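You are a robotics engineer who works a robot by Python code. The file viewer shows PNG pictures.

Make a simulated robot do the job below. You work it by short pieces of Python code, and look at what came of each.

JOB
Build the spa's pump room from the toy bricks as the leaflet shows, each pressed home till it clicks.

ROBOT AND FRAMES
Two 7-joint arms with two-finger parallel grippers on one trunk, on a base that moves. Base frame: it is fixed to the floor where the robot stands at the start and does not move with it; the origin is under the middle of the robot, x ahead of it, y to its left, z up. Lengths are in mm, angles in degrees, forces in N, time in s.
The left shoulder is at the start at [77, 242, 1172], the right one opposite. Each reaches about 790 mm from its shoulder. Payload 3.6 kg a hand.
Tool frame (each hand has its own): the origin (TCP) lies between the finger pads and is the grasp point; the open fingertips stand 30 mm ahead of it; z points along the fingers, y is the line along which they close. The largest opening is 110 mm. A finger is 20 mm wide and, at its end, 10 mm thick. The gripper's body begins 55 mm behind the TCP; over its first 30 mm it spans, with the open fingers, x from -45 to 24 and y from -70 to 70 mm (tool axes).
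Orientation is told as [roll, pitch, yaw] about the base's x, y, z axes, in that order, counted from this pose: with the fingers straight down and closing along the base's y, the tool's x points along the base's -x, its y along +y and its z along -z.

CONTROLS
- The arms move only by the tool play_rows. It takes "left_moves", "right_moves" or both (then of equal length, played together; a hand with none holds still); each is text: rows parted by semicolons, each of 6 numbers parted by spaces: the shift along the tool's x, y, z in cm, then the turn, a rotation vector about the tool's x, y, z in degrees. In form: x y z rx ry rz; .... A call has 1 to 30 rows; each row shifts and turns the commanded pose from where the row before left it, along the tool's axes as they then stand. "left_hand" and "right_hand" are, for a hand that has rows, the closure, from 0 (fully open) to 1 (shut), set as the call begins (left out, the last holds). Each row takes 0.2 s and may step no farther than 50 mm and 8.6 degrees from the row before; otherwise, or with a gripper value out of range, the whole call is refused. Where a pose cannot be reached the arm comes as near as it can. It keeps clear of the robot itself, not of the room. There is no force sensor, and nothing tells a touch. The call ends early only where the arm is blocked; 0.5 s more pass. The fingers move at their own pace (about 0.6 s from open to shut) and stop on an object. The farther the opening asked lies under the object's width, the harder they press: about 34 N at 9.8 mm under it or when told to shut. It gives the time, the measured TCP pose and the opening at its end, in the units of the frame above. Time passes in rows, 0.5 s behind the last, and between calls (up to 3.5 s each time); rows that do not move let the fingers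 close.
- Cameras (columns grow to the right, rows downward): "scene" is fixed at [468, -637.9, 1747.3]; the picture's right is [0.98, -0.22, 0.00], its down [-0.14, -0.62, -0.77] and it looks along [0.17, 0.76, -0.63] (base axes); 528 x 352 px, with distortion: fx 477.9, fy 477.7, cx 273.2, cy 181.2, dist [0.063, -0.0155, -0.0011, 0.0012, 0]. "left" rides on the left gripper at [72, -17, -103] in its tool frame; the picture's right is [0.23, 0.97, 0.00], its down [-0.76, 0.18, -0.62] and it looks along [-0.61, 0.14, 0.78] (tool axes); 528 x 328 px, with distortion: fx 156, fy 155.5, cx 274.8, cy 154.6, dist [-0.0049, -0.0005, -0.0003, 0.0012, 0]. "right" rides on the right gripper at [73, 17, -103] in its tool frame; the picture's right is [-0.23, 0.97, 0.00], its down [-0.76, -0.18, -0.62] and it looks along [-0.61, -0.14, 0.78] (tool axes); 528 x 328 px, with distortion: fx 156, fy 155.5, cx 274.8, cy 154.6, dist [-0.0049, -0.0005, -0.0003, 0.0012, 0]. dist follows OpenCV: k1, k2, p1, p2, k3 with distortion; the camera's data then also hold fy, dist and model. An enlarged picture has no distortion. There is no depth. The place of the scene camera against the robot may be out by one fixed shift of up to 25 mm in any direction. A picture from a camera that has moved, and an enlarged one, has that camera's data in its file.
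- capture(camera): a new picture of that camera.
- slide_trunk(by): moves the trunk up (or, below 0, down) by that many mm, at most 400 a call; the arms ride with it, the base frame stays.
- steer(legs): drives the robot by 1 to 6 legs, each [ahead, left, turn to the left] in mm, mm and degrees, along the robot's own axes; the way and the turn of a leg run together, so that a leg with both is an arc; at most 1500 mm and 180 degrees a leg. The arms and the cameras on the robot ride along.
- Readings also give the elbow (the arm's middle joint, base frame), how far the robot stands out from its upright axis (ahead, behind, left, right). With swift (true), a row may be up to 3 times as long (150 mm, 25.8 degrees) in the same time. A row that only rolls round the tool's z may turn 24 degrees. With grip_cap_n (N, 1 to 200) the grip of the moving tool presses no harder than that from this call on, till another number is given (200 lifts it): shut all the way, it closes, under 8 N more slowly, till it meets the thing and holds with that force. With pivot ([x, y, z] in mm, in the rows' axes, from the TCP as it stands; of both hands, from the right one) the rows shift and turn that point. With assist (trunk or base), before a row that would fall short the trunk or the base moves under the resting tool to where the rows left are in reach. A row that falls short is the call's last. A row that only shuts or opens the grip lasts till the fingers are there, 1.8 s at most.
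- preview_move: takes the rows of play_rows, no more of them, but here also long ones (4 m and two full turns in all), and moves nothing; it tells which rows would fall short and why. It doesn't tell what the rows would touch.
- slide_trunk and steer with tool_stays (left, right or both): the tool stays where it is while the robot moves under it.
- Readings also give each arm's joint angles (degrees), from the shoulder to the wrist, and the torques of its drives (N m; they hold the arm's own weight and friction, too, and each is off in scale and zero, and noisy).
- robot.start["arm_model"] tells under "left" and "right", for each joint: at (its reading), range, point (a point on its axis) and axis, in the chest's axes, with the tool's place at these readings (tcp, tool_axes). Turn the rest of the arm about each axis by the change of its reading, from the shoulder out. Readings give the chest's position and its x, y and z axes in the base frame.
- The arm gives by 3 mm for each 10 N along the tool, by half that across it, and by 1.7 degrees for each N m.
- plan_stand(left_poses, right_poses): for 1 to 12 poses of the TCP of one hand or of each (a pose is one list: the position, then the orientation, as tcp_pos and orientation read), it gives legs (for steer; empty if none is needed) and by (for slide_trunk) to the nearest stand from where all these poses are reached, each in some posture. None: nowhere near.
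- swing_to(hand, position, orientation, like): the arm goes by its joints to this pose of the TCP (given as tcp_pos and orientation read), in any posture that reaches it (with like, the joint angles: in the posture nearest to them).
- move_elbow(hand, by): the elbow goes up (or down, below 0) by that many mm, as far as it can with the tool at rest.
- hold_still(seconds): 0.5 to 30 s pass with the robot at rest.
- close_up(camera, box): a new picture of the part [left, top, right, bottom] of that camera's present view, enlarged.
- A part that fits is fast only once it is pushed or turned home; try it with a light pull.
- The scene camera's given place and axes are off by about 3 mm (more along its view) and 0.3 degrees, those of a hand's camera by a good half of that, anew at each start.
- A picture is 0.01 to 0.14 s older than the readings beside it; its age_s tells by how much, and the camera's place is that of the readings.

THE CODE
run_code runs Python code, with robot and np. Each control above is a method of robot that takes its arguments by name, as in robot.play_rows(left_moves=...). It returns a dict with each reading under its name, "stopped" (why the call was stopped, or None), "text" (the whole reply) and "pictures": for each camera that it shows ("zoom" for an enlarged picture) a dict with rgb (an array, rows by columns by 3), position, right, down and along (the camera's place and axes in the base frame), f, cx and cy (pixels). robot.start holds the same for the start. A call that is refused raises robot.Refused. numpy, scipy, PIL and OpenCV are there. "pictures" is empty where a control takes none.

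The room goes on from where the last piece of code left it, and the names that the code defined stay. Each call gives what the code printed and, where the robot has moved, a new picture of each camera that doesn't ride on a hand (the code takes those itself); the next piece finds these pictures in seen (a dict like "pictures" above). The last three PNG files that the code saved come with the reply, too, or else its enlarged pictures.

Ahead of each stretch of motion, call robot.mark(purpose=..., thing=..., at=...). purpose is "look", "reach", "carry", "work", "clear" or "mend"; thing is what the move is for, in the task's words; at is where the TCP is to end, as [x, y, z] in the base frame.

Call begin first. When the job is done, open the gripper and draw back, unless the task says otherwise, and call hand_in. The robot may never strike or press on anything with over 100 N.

Request:
begin()

```text
The code runs in /workdir/runs/start0.
clock: 0.0
left_tcp_pos: [361.3, 458.8, 1186.9]
left_orientation: [0.0, 0.0, 0.0]
left_width: 109.9
left_joint angles: [18.7, 131.5, -4.9, 105.0, 163.9, -104.0, 40.6]
left_joint torques: [5.32, 10.48, 4.23, -4.75, 0.12, 0.03, -0.12]
left_elbow: [68.1, 477.9, 1377.0]
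right_tcp_pos: [411.4, -28.7, 1148.1]
right_orientation: [0.0, 0.1, 0.0]
right_width: 110.1
right_joint angles: [133.1, 17.4, -98.7, 100.4, -90.9, 105.0, -133.6]
right_joint torques: [16.58, 1.65, 4.52, -3.53, -0.05, 0.06, -0.06]
right_elbow: [333.7, -307.4, 1338.9]
trunk travel left (down, up): [-288.0, 475.0]
robot x, y, heading: [-0.2, 0.5, -0.3]
stands out: [470.0, 277.0, 547.0, 365.0]
chest position: [57.1, 1.4, 1174.1]
chest axes: [[0.9873, 0.0, -0.1591], [0.0, 1.0, -0.0002], [0.1591, 0.0002, 0.9873]]
at 0 s; pictures: scene
```

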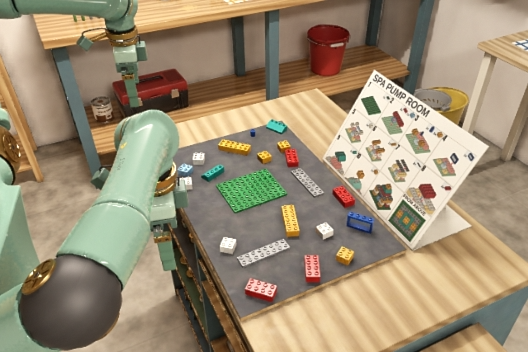

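```python
from PIL import Image
import json
def save(p,name,scale=1):
    im=Image.fromarray(p['rgb'])
    if scale!=1: im=im.resize((int(im.width*scale),int(im.height*scale)),Image.LANCZOS)
    im.save(name)
print(robot.start.keys())
print(robot.start['text'] if 'text' in robot.start else '')
print(robot.start['arm_model'])
r=robot.close_up(camera='scene',box=[315,60,495,255])
p=r['pictures']['zoom']; print({k:v for k,v in p.items() if k!='rgb'},p['rgb'].shape)
save(p,'a.png',2)
r=robot.capture(camera='left');p=r['pictures']['left'];save(p,'b.png',2);print({k:v for k,v in p.items() if k!='rgb'})
r=robot.capture(camera='right');p=r['pictures']['right'];save(p,'c.png',2);print({k:v for k,v in p.items() if k!='rgb'})
```

```text
dict_keys(['stopped', 'text', 'clock', 'left_tcp_pos', 'left_orientation', 'left_width', 'left_joint angles', 'left_joint torques', 'left_elbow', 'right_tcp_pos', 'right_orientation', 'right_width', 'right_joint angles', 'right_joint torques', 'right_elbow', 'trunk travel left (down, up)', 'robot x, y, heading', 'stands out', 'chest position', 'chest axes', 'pictures', 'arm_model'])
clock: 0.0
left_tcp_pos: [361.3, 458.8, 1186.9]
left_orientation: [0.0, 0.0, 0.0]
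left_width: 109.9
left_joint angles: [18.7, 131.5, -4.9, 105.0, 163.9, -104.0, 40.6]
left_joint torques: [5.32, 10.48, 4.23, -4.75, 0.12, 0.03, -0.12]
left_elbow: [68.1, 477.9, 1377.0]
right_tcp_pos: [411.4, -28.7, 1148.1]
right_orientation: [0.0, 0.1, 0.0]
right_width: 110.1
right_joint angles: [133.1, 17.4, -98.7, 100.4, -90.9, 105.0, -133.6]
right_joint torques: [16.58, 1.65, 4.52, -3.53, -0.05, 0.06, -0.06]
right_elbow: [333.7, -307.4, 1338.9]
trunk travel left (down, up): [-288.0, 475.0]
robot x, y, heading: [-0.2, 0.5, -0.3]
stands out: [470.0, 277.0, 547.0, 365.0]
chest position: [57.1, 1.4, 1174.1]
chest axes: [[0.9873, 0.0, -0.1591], [0.0, 1.0, -0.0002], [0.1591, 0.0002, 0.9873]]
{'left': {'at': [18.73, 131.5, -4.9, 104.95, 163.86, -103.96, 40.63], 'range': [[-66.0, 170.0], [-23.0, 147.0], [-147.0, 147.0], [2.0, 144.0], [-164.0, 164.0], [-164.0, 164.0], [-172.0, 172.0]], 'point': [[19.4, 173.5, 0.2], [19.4, 241.5, 0.2], [-0.5, 311.6, 59.0], [-19.0, 476.8, 203.6], [73.2, 485.5, 231.5], [266.4, 458.4, 248.9], [275.1, 458.4, 194.6]], 'axis': [[0.0, -1.0, -0.0002], [0.9469, 0.0, 0.3215], [0.2131, -0.7488, -0.6276], [0.159, 0.6604, -0.7339], [-0.9864, 0.1385, -0.089], [-0.6359, -0.6577, 0.4039], [-0.1594, -0.0001, 0.9872]], 'slides': [False, False, False, False, False, False, False], 'tcp': [296.6, 458.4, 61.3], 'tool_axes': [[-0.9872, -0.0007, -0.1594], [-0.0007, 1.0, 0.0], [0.1594, 0.0001, -0.9872]]}, 'right': {'at': [133.11, 17.44, -98.67, 100.39, -90.89, 105.01, -133.62], 'range': [[-66.0, 170.0], [-23.0, 147.0], [-147.0, 147.0], [2.0, 144.0], [-164.0, 164.0], [-164.0, 164.0], [-172.0, 172.0]], 'point': [[19.4, -173.9, 0.2], [19.4, -241.9, 0.2], [84.6, -270.0, 61.2], [245.9, -307.9, 206.4], [285.0, -221.1, 223.1], [321.8, -28.8, 218.0], [330.6, -28.8, 163.6]], 'axis':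 [[0.0, -1.0, -0.0002], [0.6838, 0.0001, -0.7297], [0.6962, -0.2997, 0.6523], [-0.643, 0.1436, 0.7523], [0.1883, 0.9818, -0.0265], [-0.5399, 0.597, -0.5933], [0.1586, 0.0, -0.9873]], 'slides': [False, False, False, False, False, False, False], 'tcp': [352.0, -28.8, 30.4], 'tool_axes': [[-0.9873, -0.0006, -0.1586], [-0.0006, 1.0, -0.0001], [0.1586, 0.0, -0.9873]]}}
{'position': array([ 468. , -637.9, 1747.3]), 'right': array([ 0.9761, -0.2171,  0.    ]), 'down': array([-0.1375, -0.6182, -0.7739]), 'along': array([ 0.168 ,  0.7554, -0.6333]), 'f': 871.0, 'cx': 36.4, 'cy': 219.8, 'age_s': 0.098} (354, 528, 3)
{'position': array([ 288.3,  442.2, 1289. ]), 'right': array([-2.282e-01,  9.736e-01, -1.000e-04]), 'down': array([0.762 , 0.1786, 0.6224]), 'along': array([ 0.606 ,  0.142 , -0.7827]), 'f': 156.0, 'cx': 274.8, 'cy': 154.6, 'fy': 155.5, 'dist': array([-0.0049, -0.0005, -0.0003,  0.0012,  0.    ]), 'model': 'radial', 'age_s': 0.043}
{'position': array([ 337.3,  -11.9, 1251.5]), 'right': array([ 2.267e-01,  9.740e-01, -3.000e-04]), 'down': array([ 0.7628, -0.1773,  0.6218]), 'along': array([ 0.6055, -0.1412, -0.7832]), 'f': 156.0, 'cx': 274.8, 'cy': 154.6, 'fy': 155.5, 'dist': array([-0.0049, -0.0005, -0.0003,  0.0012,  0.    ]), 'model': 'radial', 'age_s': 0.045}
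at 0 s; pictures: a.png, b.png, c.png
```

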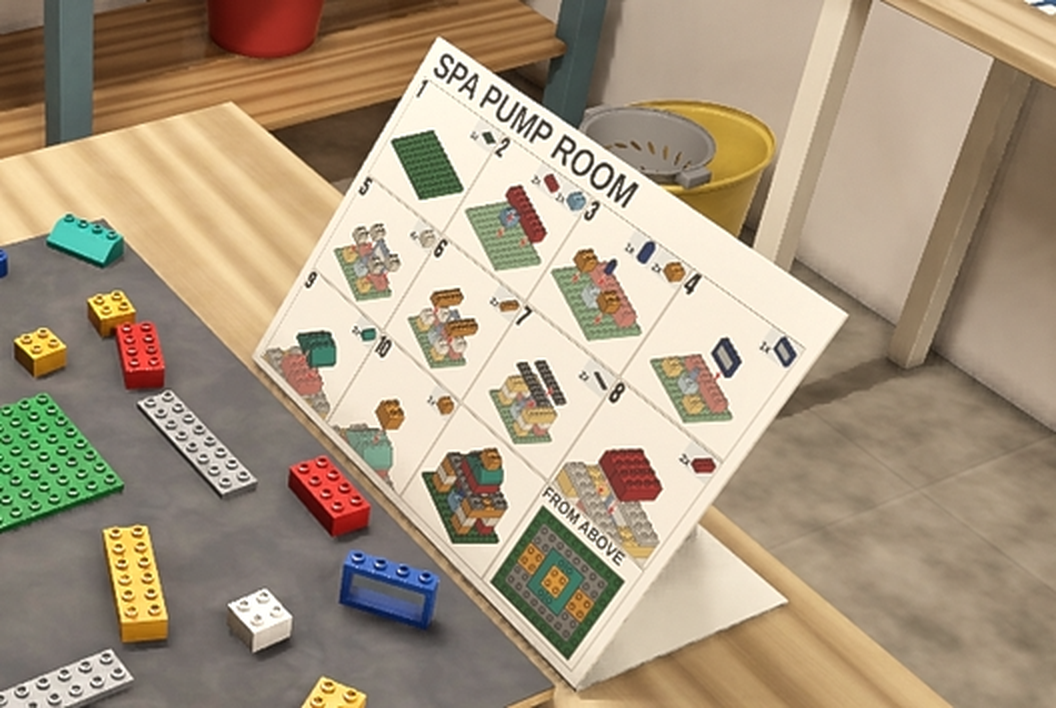

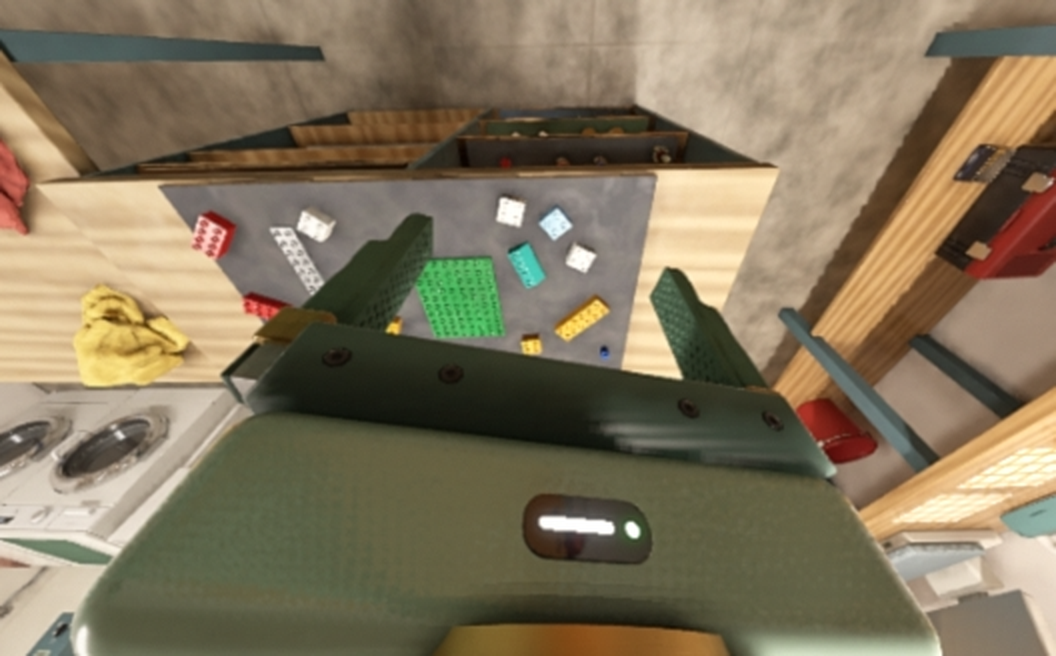

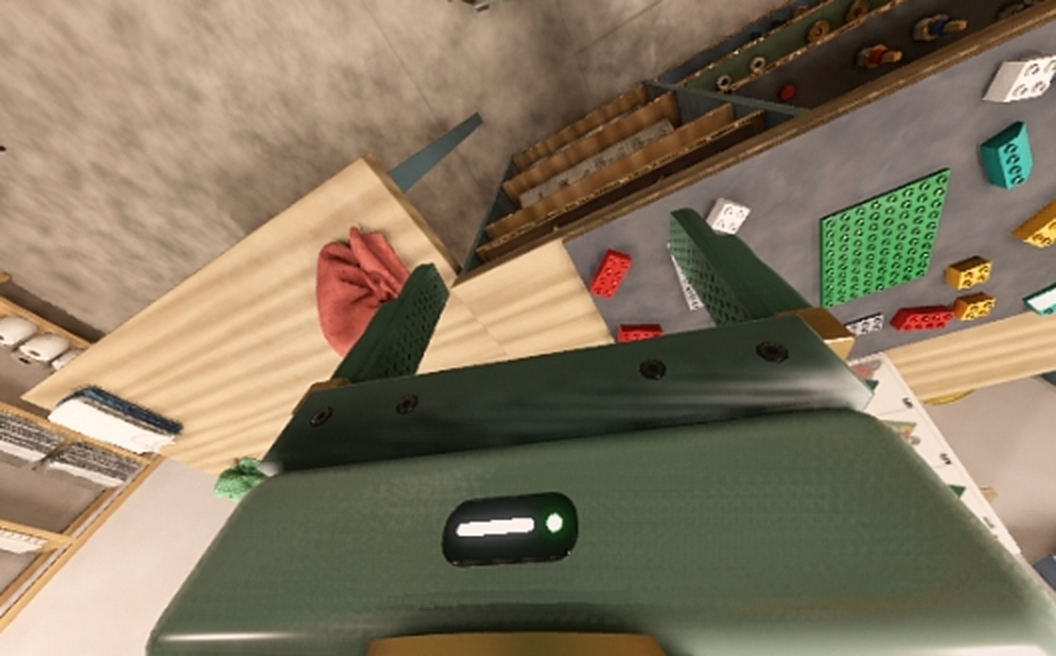

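```python
import cv2
def cam(p): return {k:v for k,v in p.items() if k!='rgb'}
def proj(p,P):
    P=np.atleast_2d(np.array(P,float))-p['position']
    x=P@p['right'];y=P@p['down'];z=P@p['along']
    x=x/z;y=y/z
    if 'dist' in p and p.get('dist') is not None:
        k1,k2,p1,p2,k3=p['dist'];r2=x*x+y*y
        c=1+k1*r2+k2*r2*r2+k3*r2**3
        x,y=x*c+2*p1*x*y+p2*(r2+2*x*x), y*c+p1*(r2+2*y*y)+2*p2*x*y
    return np.stack([p['f']*x+p['cx'],p.get('fy',p['f'])*y+p['cy']],-1)
def ray(p,uv):
    uv=np.atleast_2d(np.array(uv,float))
    x=(uv[:,0]-p['cx'])/p['f'];y=(uv[:,1]-p['cy'])/p.get('fy',p['f'])
    if 'dist' in p and p.get('dist') is not None:
        K=np.array([[p['f'],0,p['cx']],[0,p.get('fy',p['f']),p['cy']],[0,0,1.]])
        n=cv2.undistortPoints(uv.reshape(-1,1,2),K,np.array(p['dist'])).reshape(-1,2);x,y=n[:,0],n[:,1]
    d=x[:,None]*p['right']+y[:,None]*p['down']+p['along']
    return d/np.linalg.norm(d,axis=1)[:,None]
def onz(p,uv,z):
    d=ray(p,uv);t=(z-p['position'][2])/d[:,2]
    return p['position']+d*t[:,None]
def mosaic(camera,box,S=6,W=88,H=58):
    # virtual pinhole picture of the box at S times
    l,t,rr,b=box
    base=robot.capture(camera=camera)['pictures'][camera]
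    f=base['f']*S
    v=dict(position=base['position'],right=base['right'],down=base['down'],along=base['along'],f=f,cx=(base['cx']-l)*S,cy=(base['cy']-t)*S)
    w,h=int((rr-l)*S),int((b-t)*S)
    acc=np.zeros((h,w,3));wt=np.zeros((h,w))
    Wd,Hd=base['rgb'].shape[1],base['rgb'].shape[0]
    for y in np.arange(t-3,b,H-8):
        for x in np.arange(l-3,rr,W-8):
            x0=min(max(x,0),Wd-W);y0=min(max(y,0),Hd-H)
            z=robot.close_up(camera=camera,box=[int(x0),int(y0),int(x0+W),int(y0+H)])['pictures']['zoom']
            Rz=np.array([z['right'],z['down'],z['along']]);Rv=np.array([v['right'],v['down'],v['along']])
            Kz=np.array([[z['f'],0,z['cx']],[0,z['f'],z['cy']],[0,0,1]]);Kv=np.array([[f,0,v['cx']],[0,f,v['cy']],[0,0,1]])
            Hm=Kv@Rv@np.linalg.inv(Rz)@np.linalg.inv(Kz)
            hh,ww=z['rgb'].shape[:2]
            m=np.minimum(np.minimum(np.arange(hh),np.arange(hh)[::-1])[:,None],np.minimum(np.arange(ww),np.arange(ww)[::-1])[None,:]).astype(np.float32)
            m=np.clip(m-1,0,20)
            mi=cv2.warpPerspective(m,Hm,(w,h))
            acc+=cv2.warpPerspective(z['rgb'],Hm,(w,h),flags=cv2.INTER_CUBIC)*mi[...,None];wt+=mi
    v['rgb']=(acc/np.maximum(wt,1e-6)[...,None]).clip(0,255).astype(np.uint8)
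    return v
M0=mosaic('scene',[315,60,495,255])
save(M0,'a.png')
M1=mosaic('scene',[165,110,385,310])
save(M1,'b.png')
```

```text
at 0 s; pictures: a.png, b.png
```

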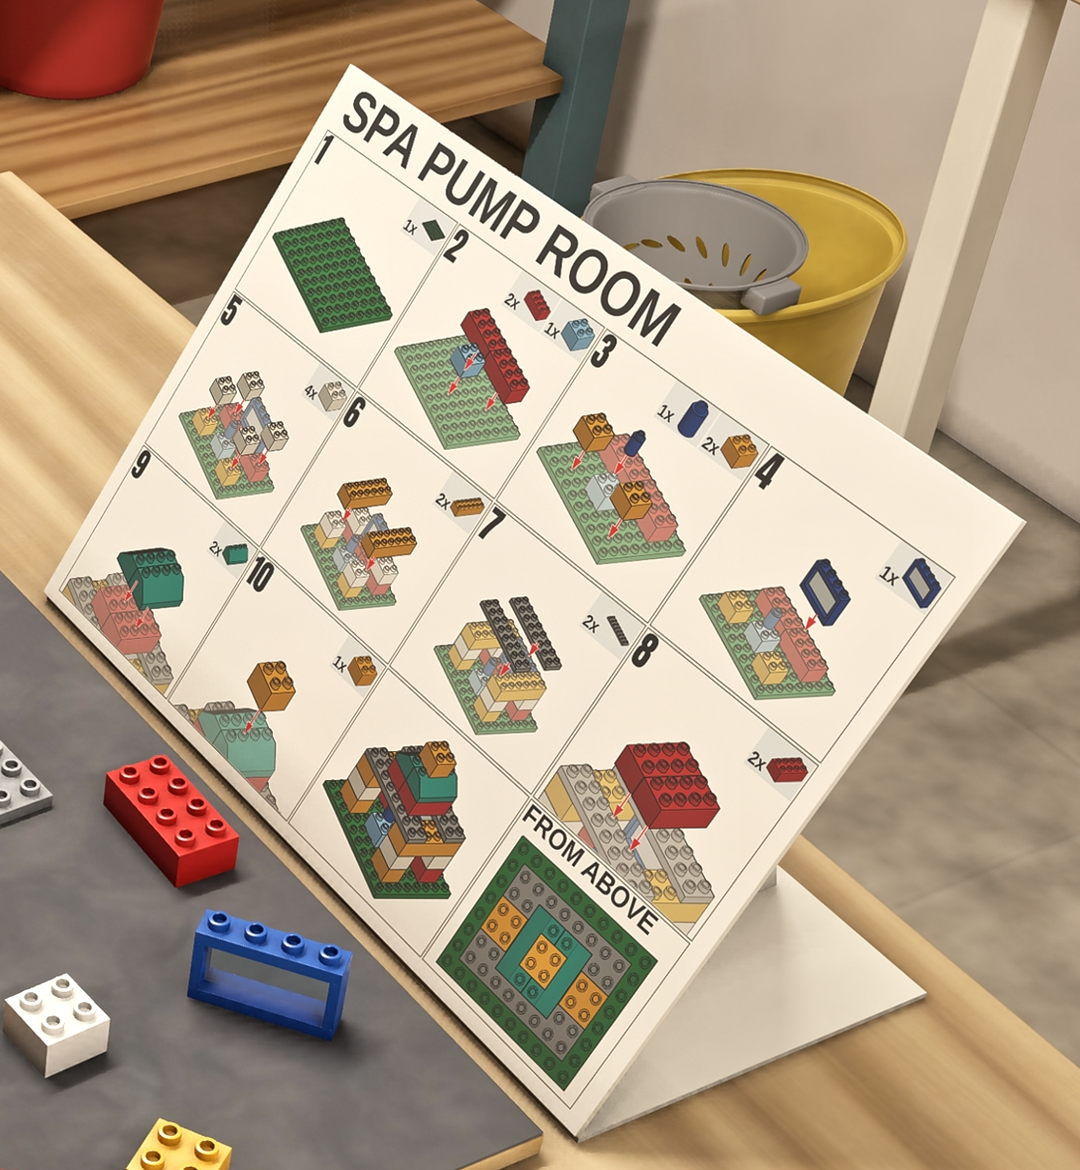

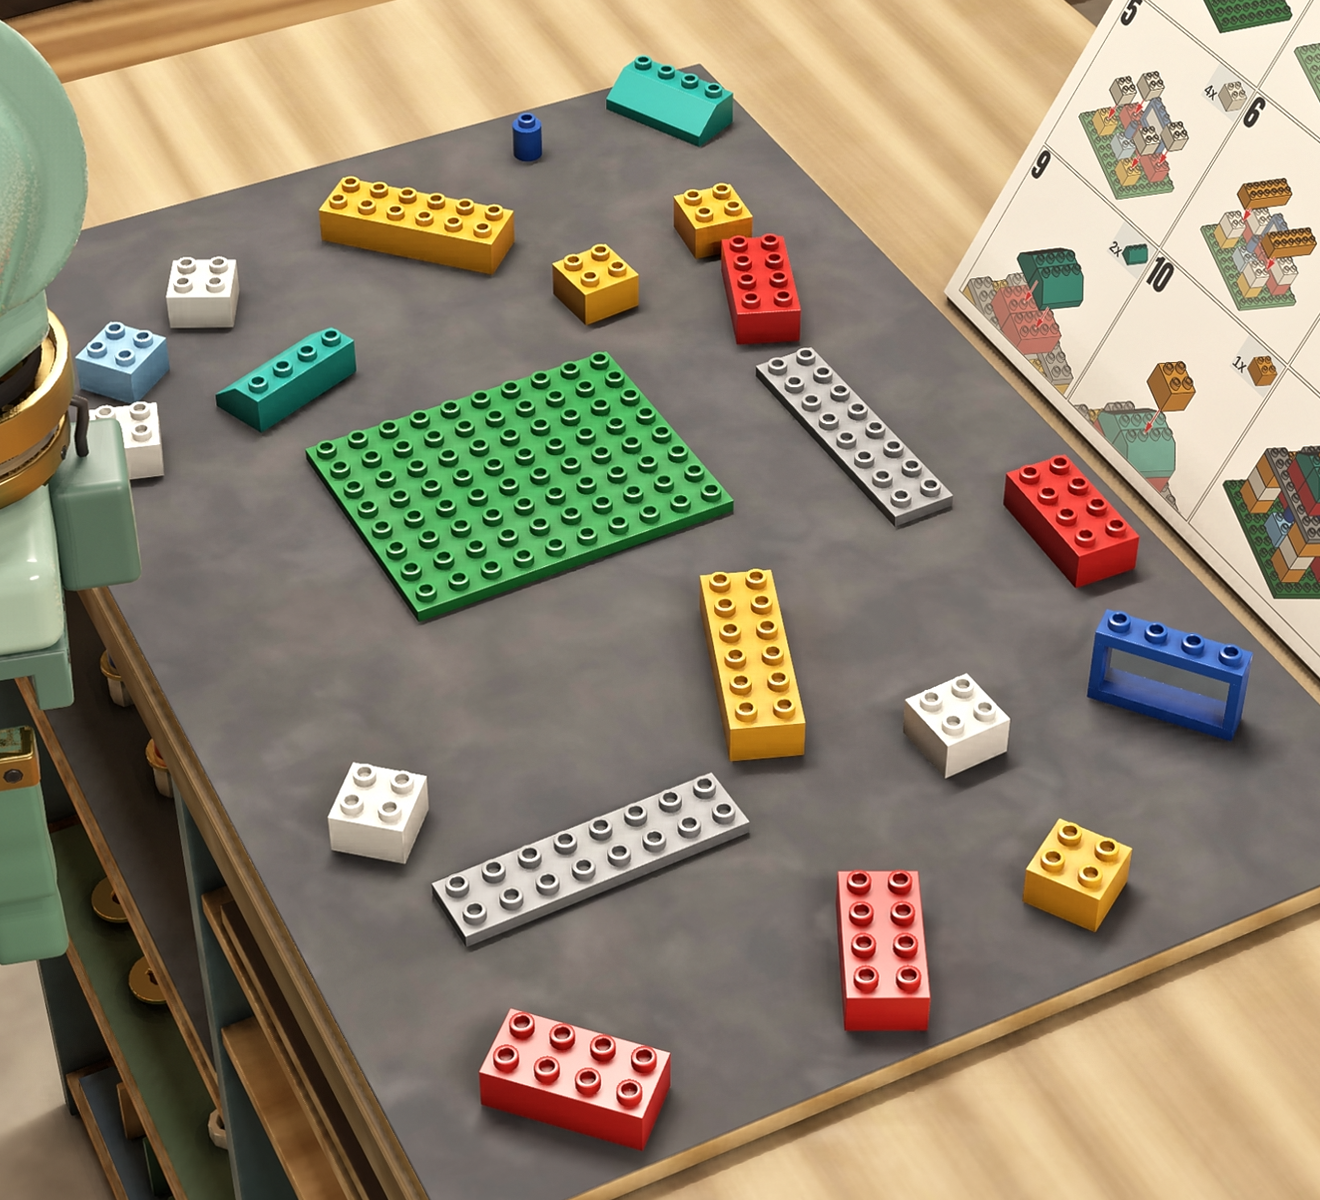

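```python
src=np.float32([[351,65],[1026,522],[578,1138],[45,596]])
# aspect from rays: parallelogram
d=ray(M0,src)
A=np.stack([d[1],-d[2],d[3]],1); s=np.linalg.solve(A,d[0])
P=np.array([d[0],d[1]*s[0],d[2]*s[1],d[3]*s[2]])
w=np.linalg.norm(P[1]-P[0]);h=np.linalg.norm(P[3]-P[0]);print(w,h,w/h,np.dot(P[1]-P[0],P[3]-P[0])/w/h)
W=3000;H=int(W*h/w)
Hm=cv2.getPerspectiveTransform(src,np.float32([[0,0],[W,0],[W,H],[0,H]]))
LF=cv2.warpPerspective(M0['rgb'],Hm,(W,H),flags=cv2.INTER_LANCZOS4)
Image.fromarray(LF).resize((1500,H//2),Image.LANCZOS).save('a.png')
print(H)
```

```text
0.2957300420581624 0.21322044520806122 1.3869685046834417 -0.007956548782795423
2162
at 0 s; pictures: a.png
```

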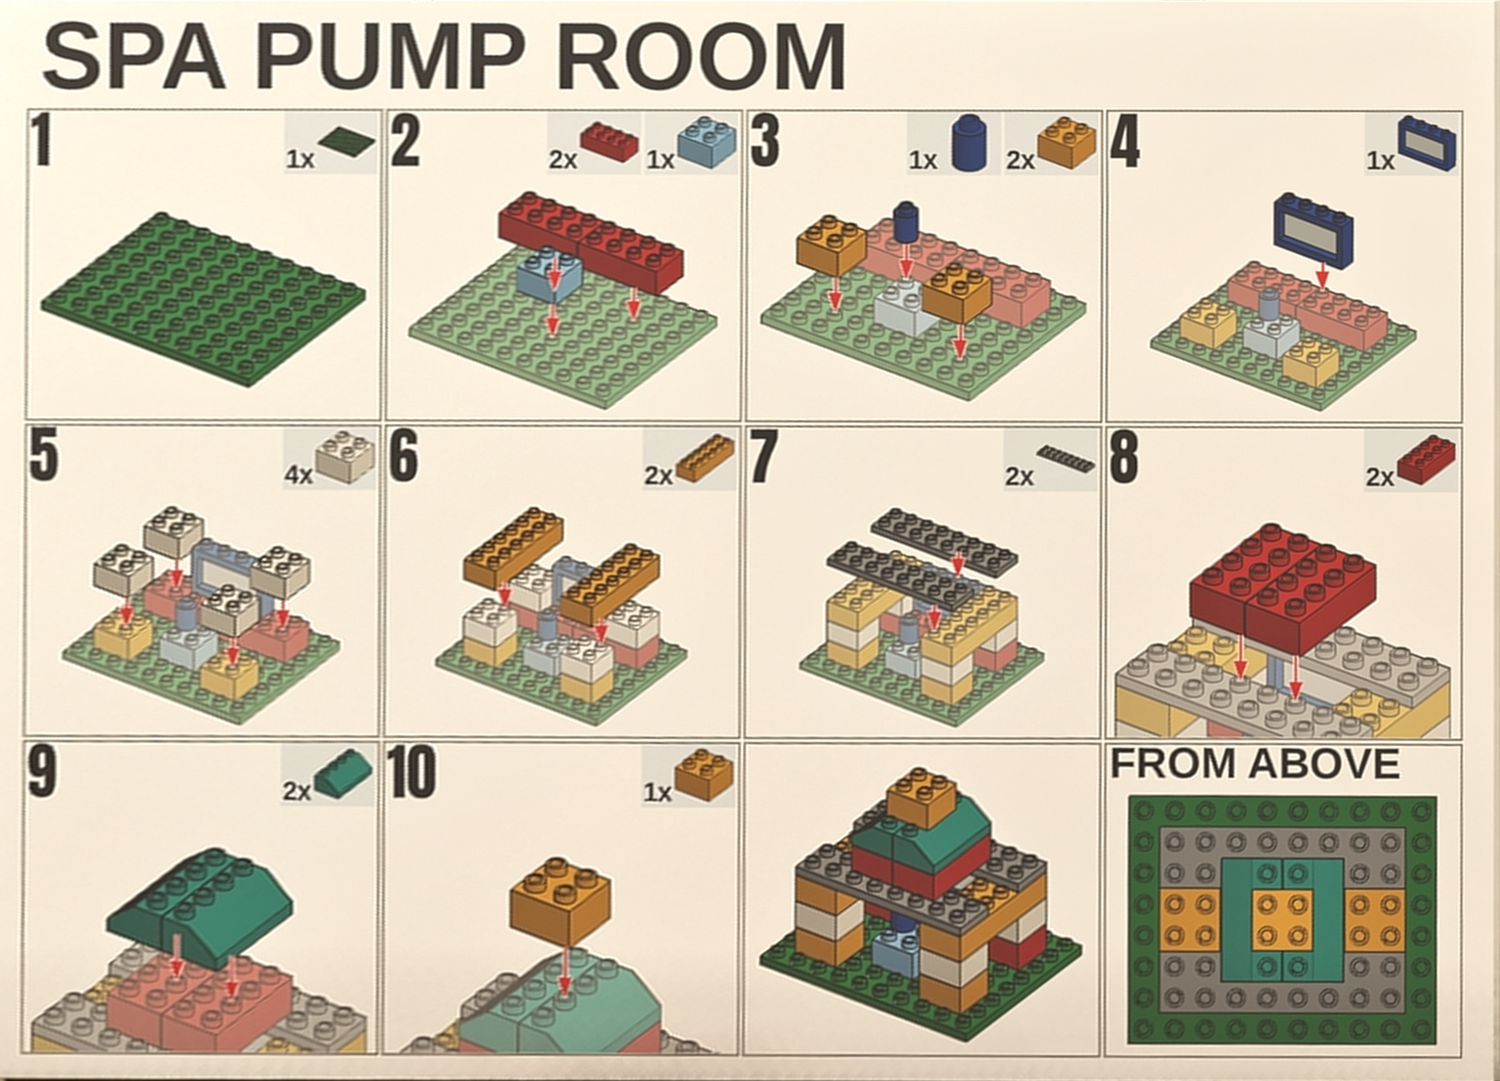

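```python
def crop(img,box,name,s=2):
    l,t,r,b=box
    im=Image.fromarray(img[t:b,l:r]);im.resize((int(im.width*s),int(im.height*s)),Image.LANCZOS).save(name)
crop(LF,(770,330,1490,850),'a.png',2)
crop(LF,(1490,330,2210,850),'b.png',2)
crop(LF,(2210,330,2930,850),'c.png',2)
```

```text
at 0 s; pictures: a.png, b.png, c.png
```

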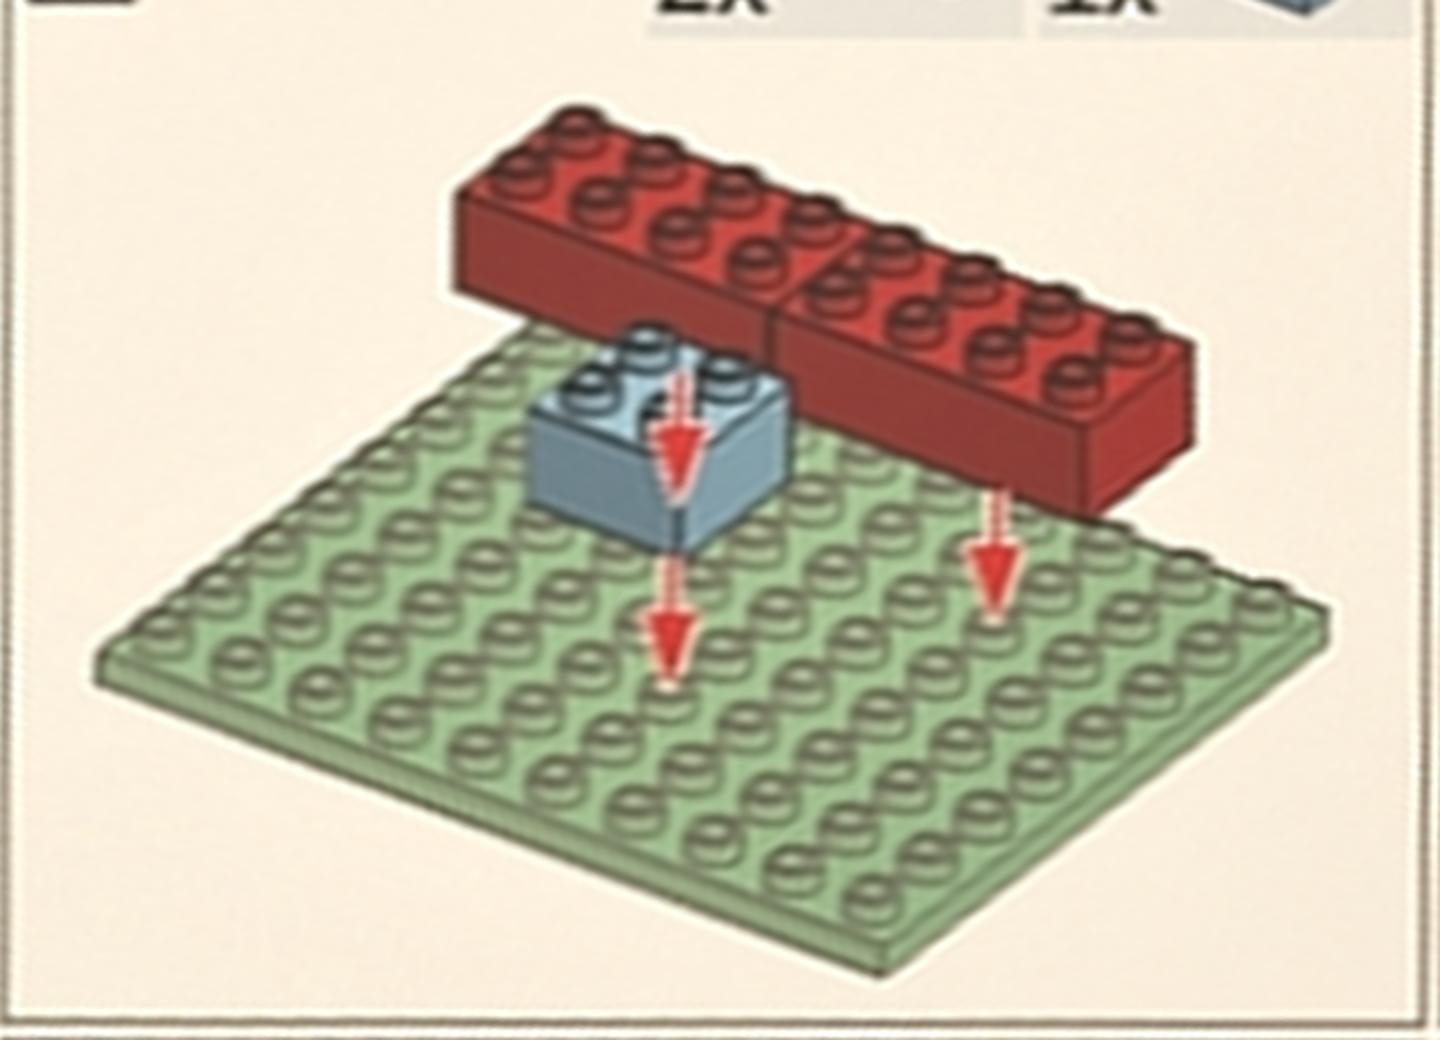

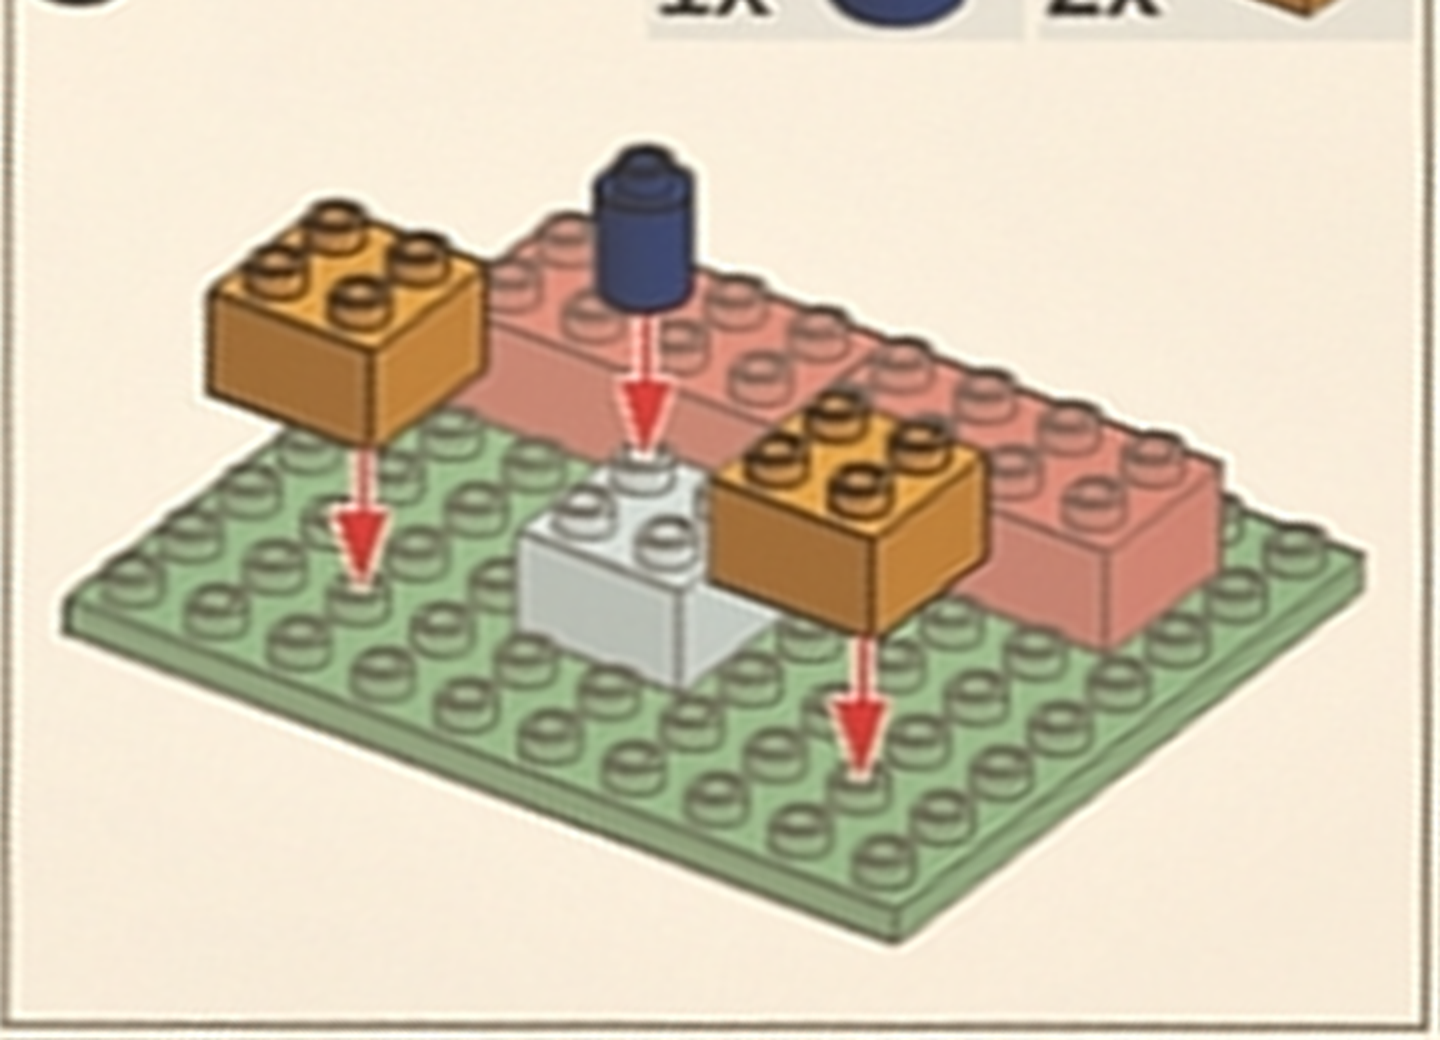

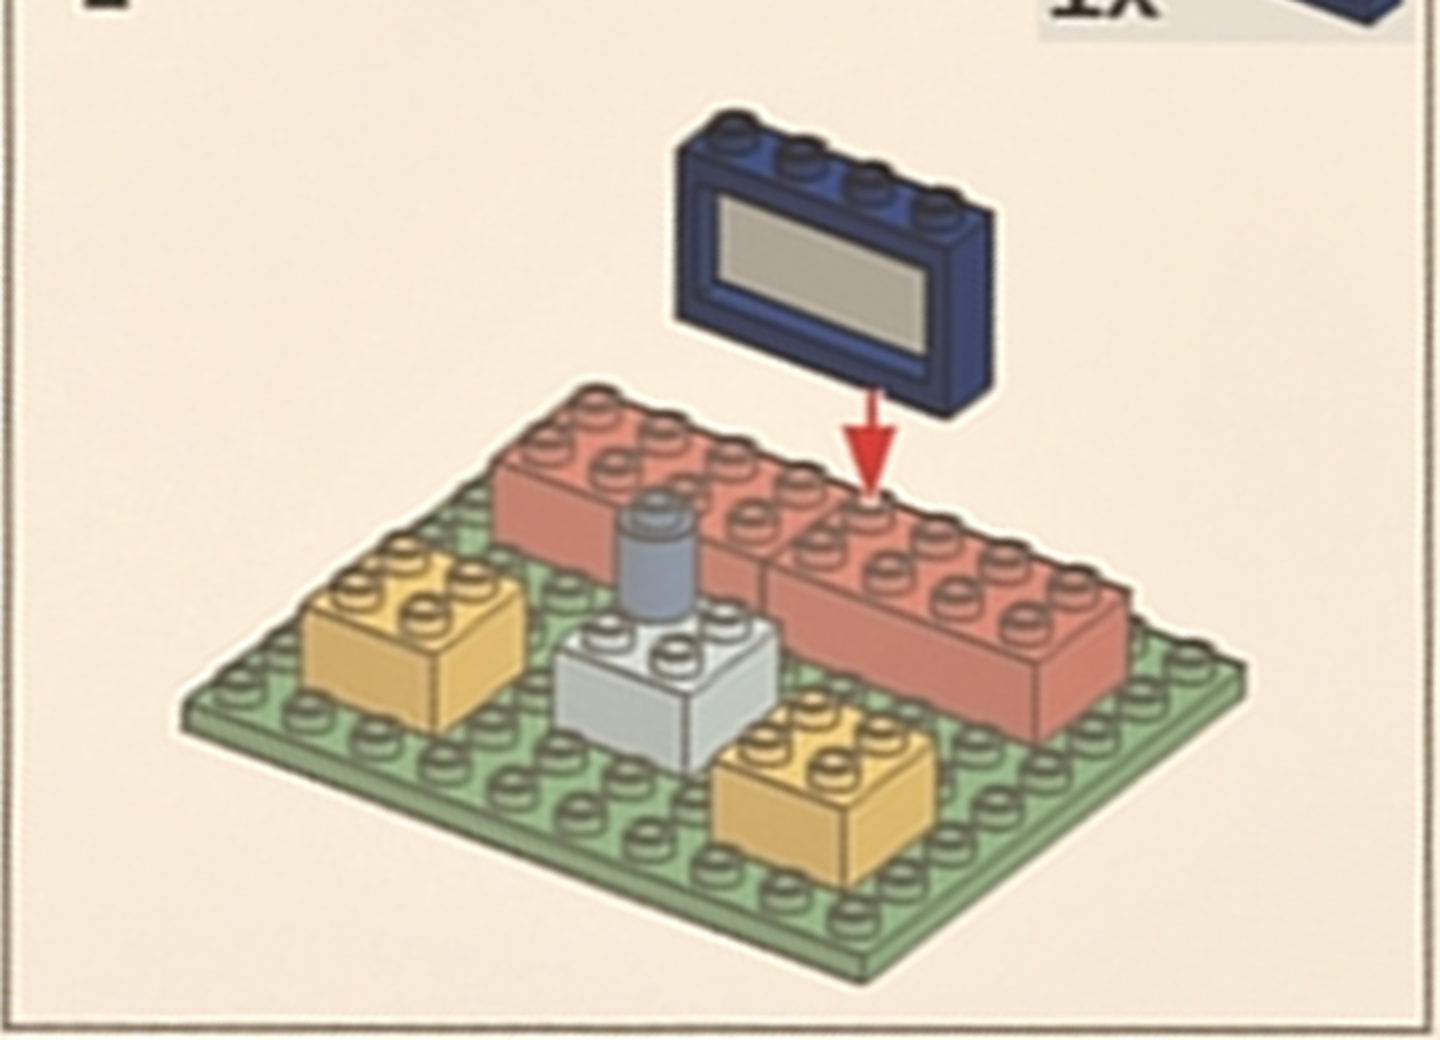

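```python
crop(LF,(50,950,2210,1480),'a.png',0.9)
ML=mosaic('left',[80,80,335,195],W=88,H=54)
MR=mosaic('right',[285,15,528,180],W=88,H=54)
save(ML,'b.png');save(MR,'c.png')
```

```text
at 0 s; pictures: a.png, b.png, c.png
```

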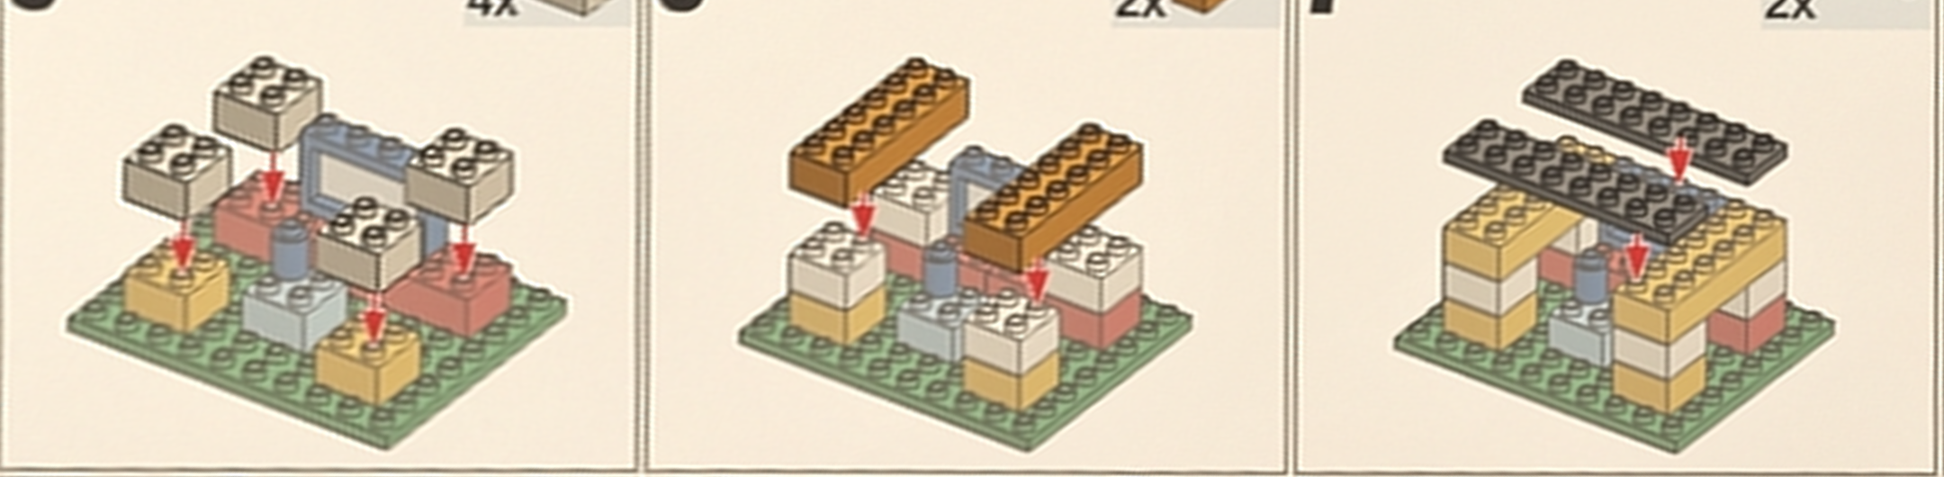

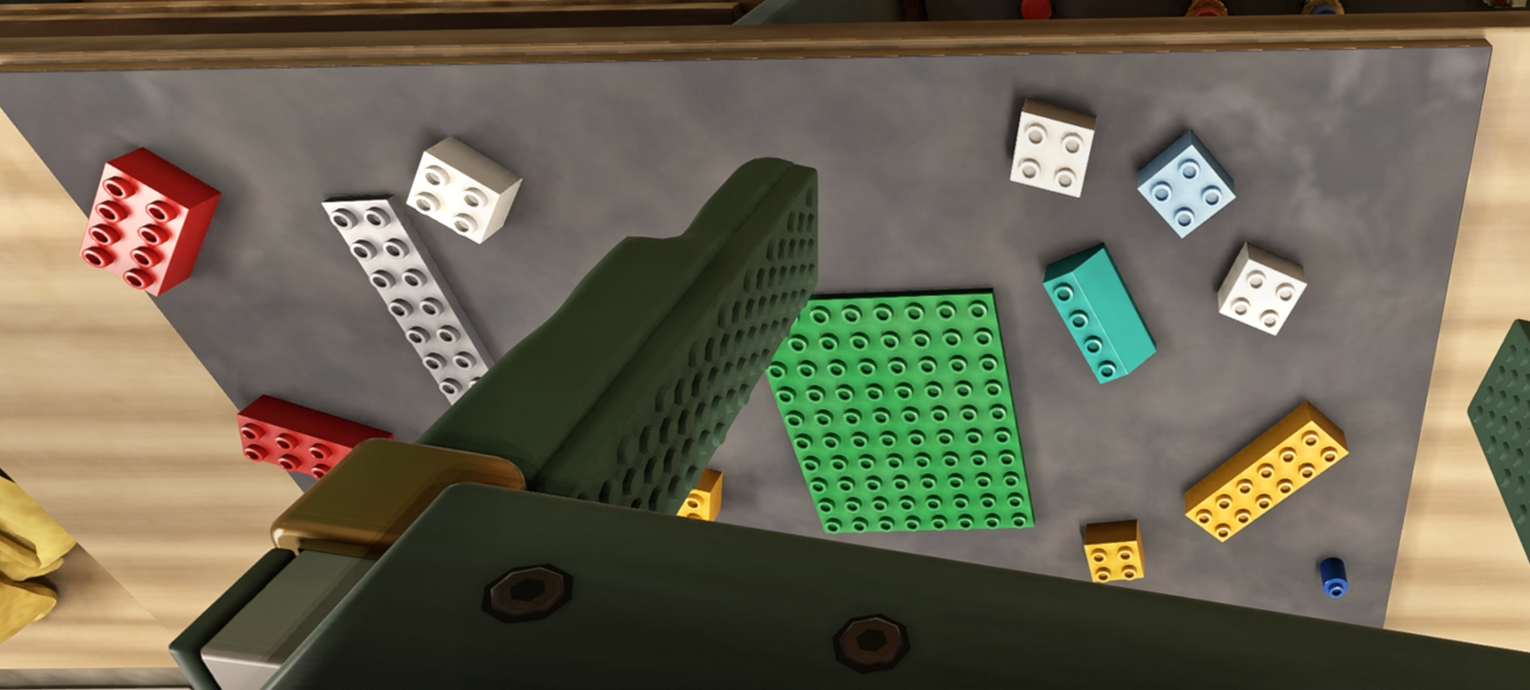

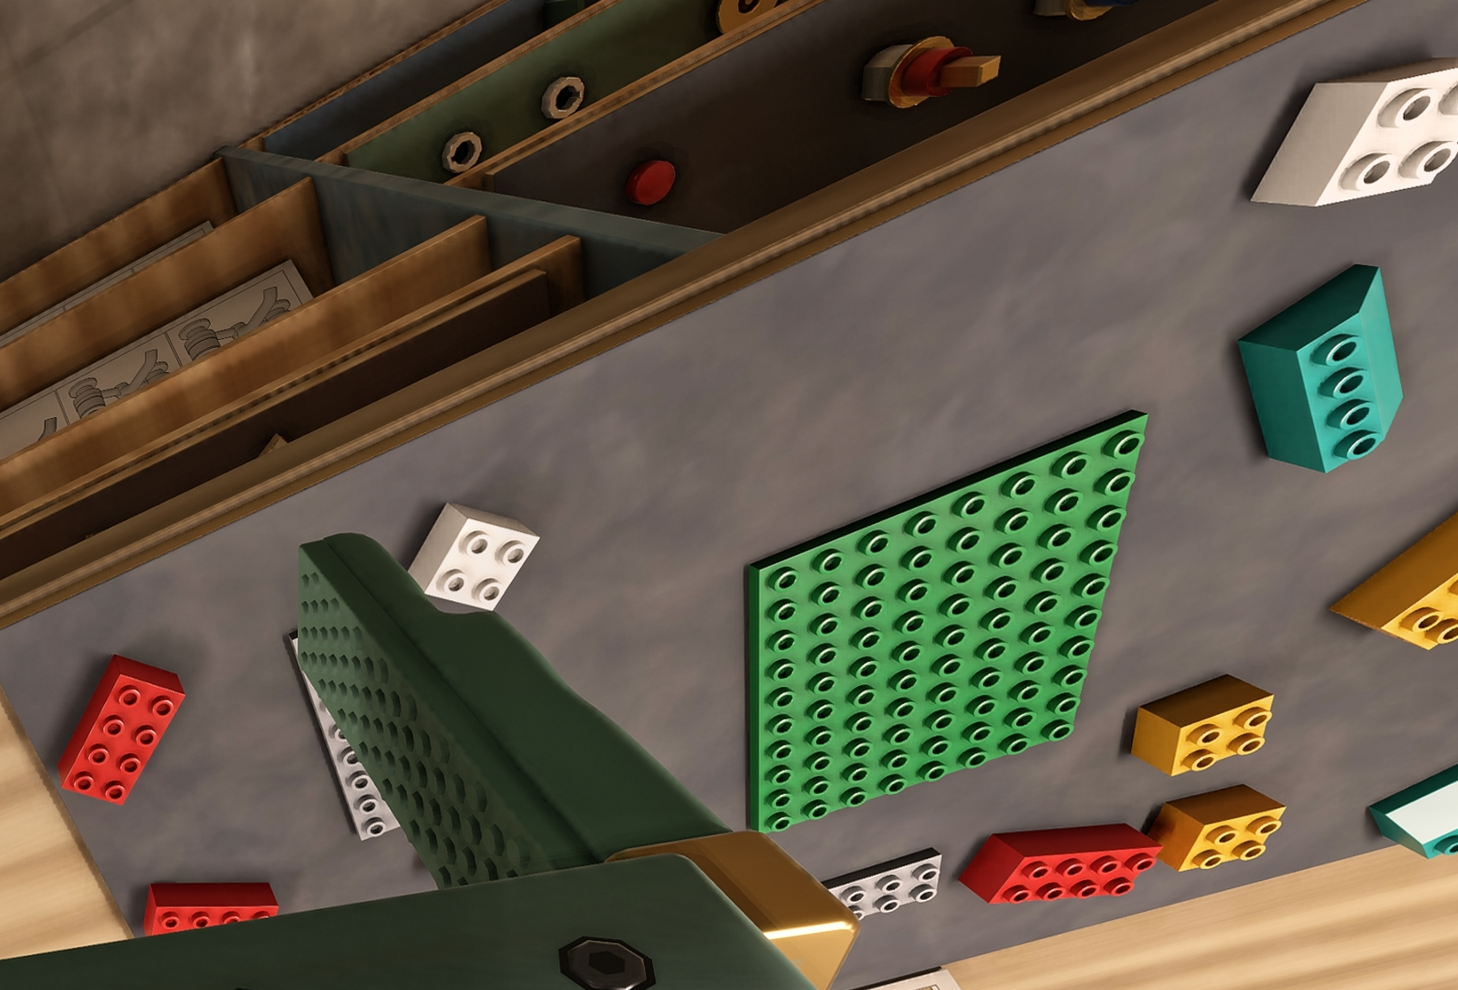

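```python
from scipy.optimize import least_squares
def tri(obs):
    A=np.zeros((3,3));b=np.zeros(3)
    for p,uv in obs:
        d=ray(p,uv)[0];Q=np.eye(3)-np.outer(d,d);A+=Q;b+=Q@p['position']
    X=np.linalg.solve(A,b)
    return X,[np.linalg.norm(np.cross(X-p['position'],ray(p,uv)[0])) for p,uv in obs]
np.set_printoptions(precision=2,suppress=True,linewidth=160)
for a,b,c in [((979,309),(1128,443),(326,448)),((1020,520),(1060,731),(599,357)),((832,525),(780,823),(711,489))]:
    X,e=tri([(ML,a),(MR,b)]);print(X,e,onz(M1,c,X[2]))
```

```text
[540.4  403.94 880.16] [np.float64(0.0014659219135061813), np.float64(0.001465921913342866)] [[545.34 414.47 880.16]]
[680.33 442.79 879.46] [np.float64(0.7744048943297763), np.float64(0.7744048943299043)] [[685.93 455.94 879.46]]
[710.53 333.55 879.1 ] [np.float64(0.8022265856897013), np.float64(0.802226585689699)] [[716.55 347.07 879.1 ]]
at 0 s; pictures: none, as the robot has not moved
```

```python
crop(M1['rgb'],(460,980,700,1170),'a.png',5)
crop(M1['rgb'],(1060,580,1280,760),'b.png',5)
crop(MR['rgb'],(1040,240,1440,540),'c.png',3.5)
```

```text
at 0 s; pictures: a.png, b.png, c.png
```

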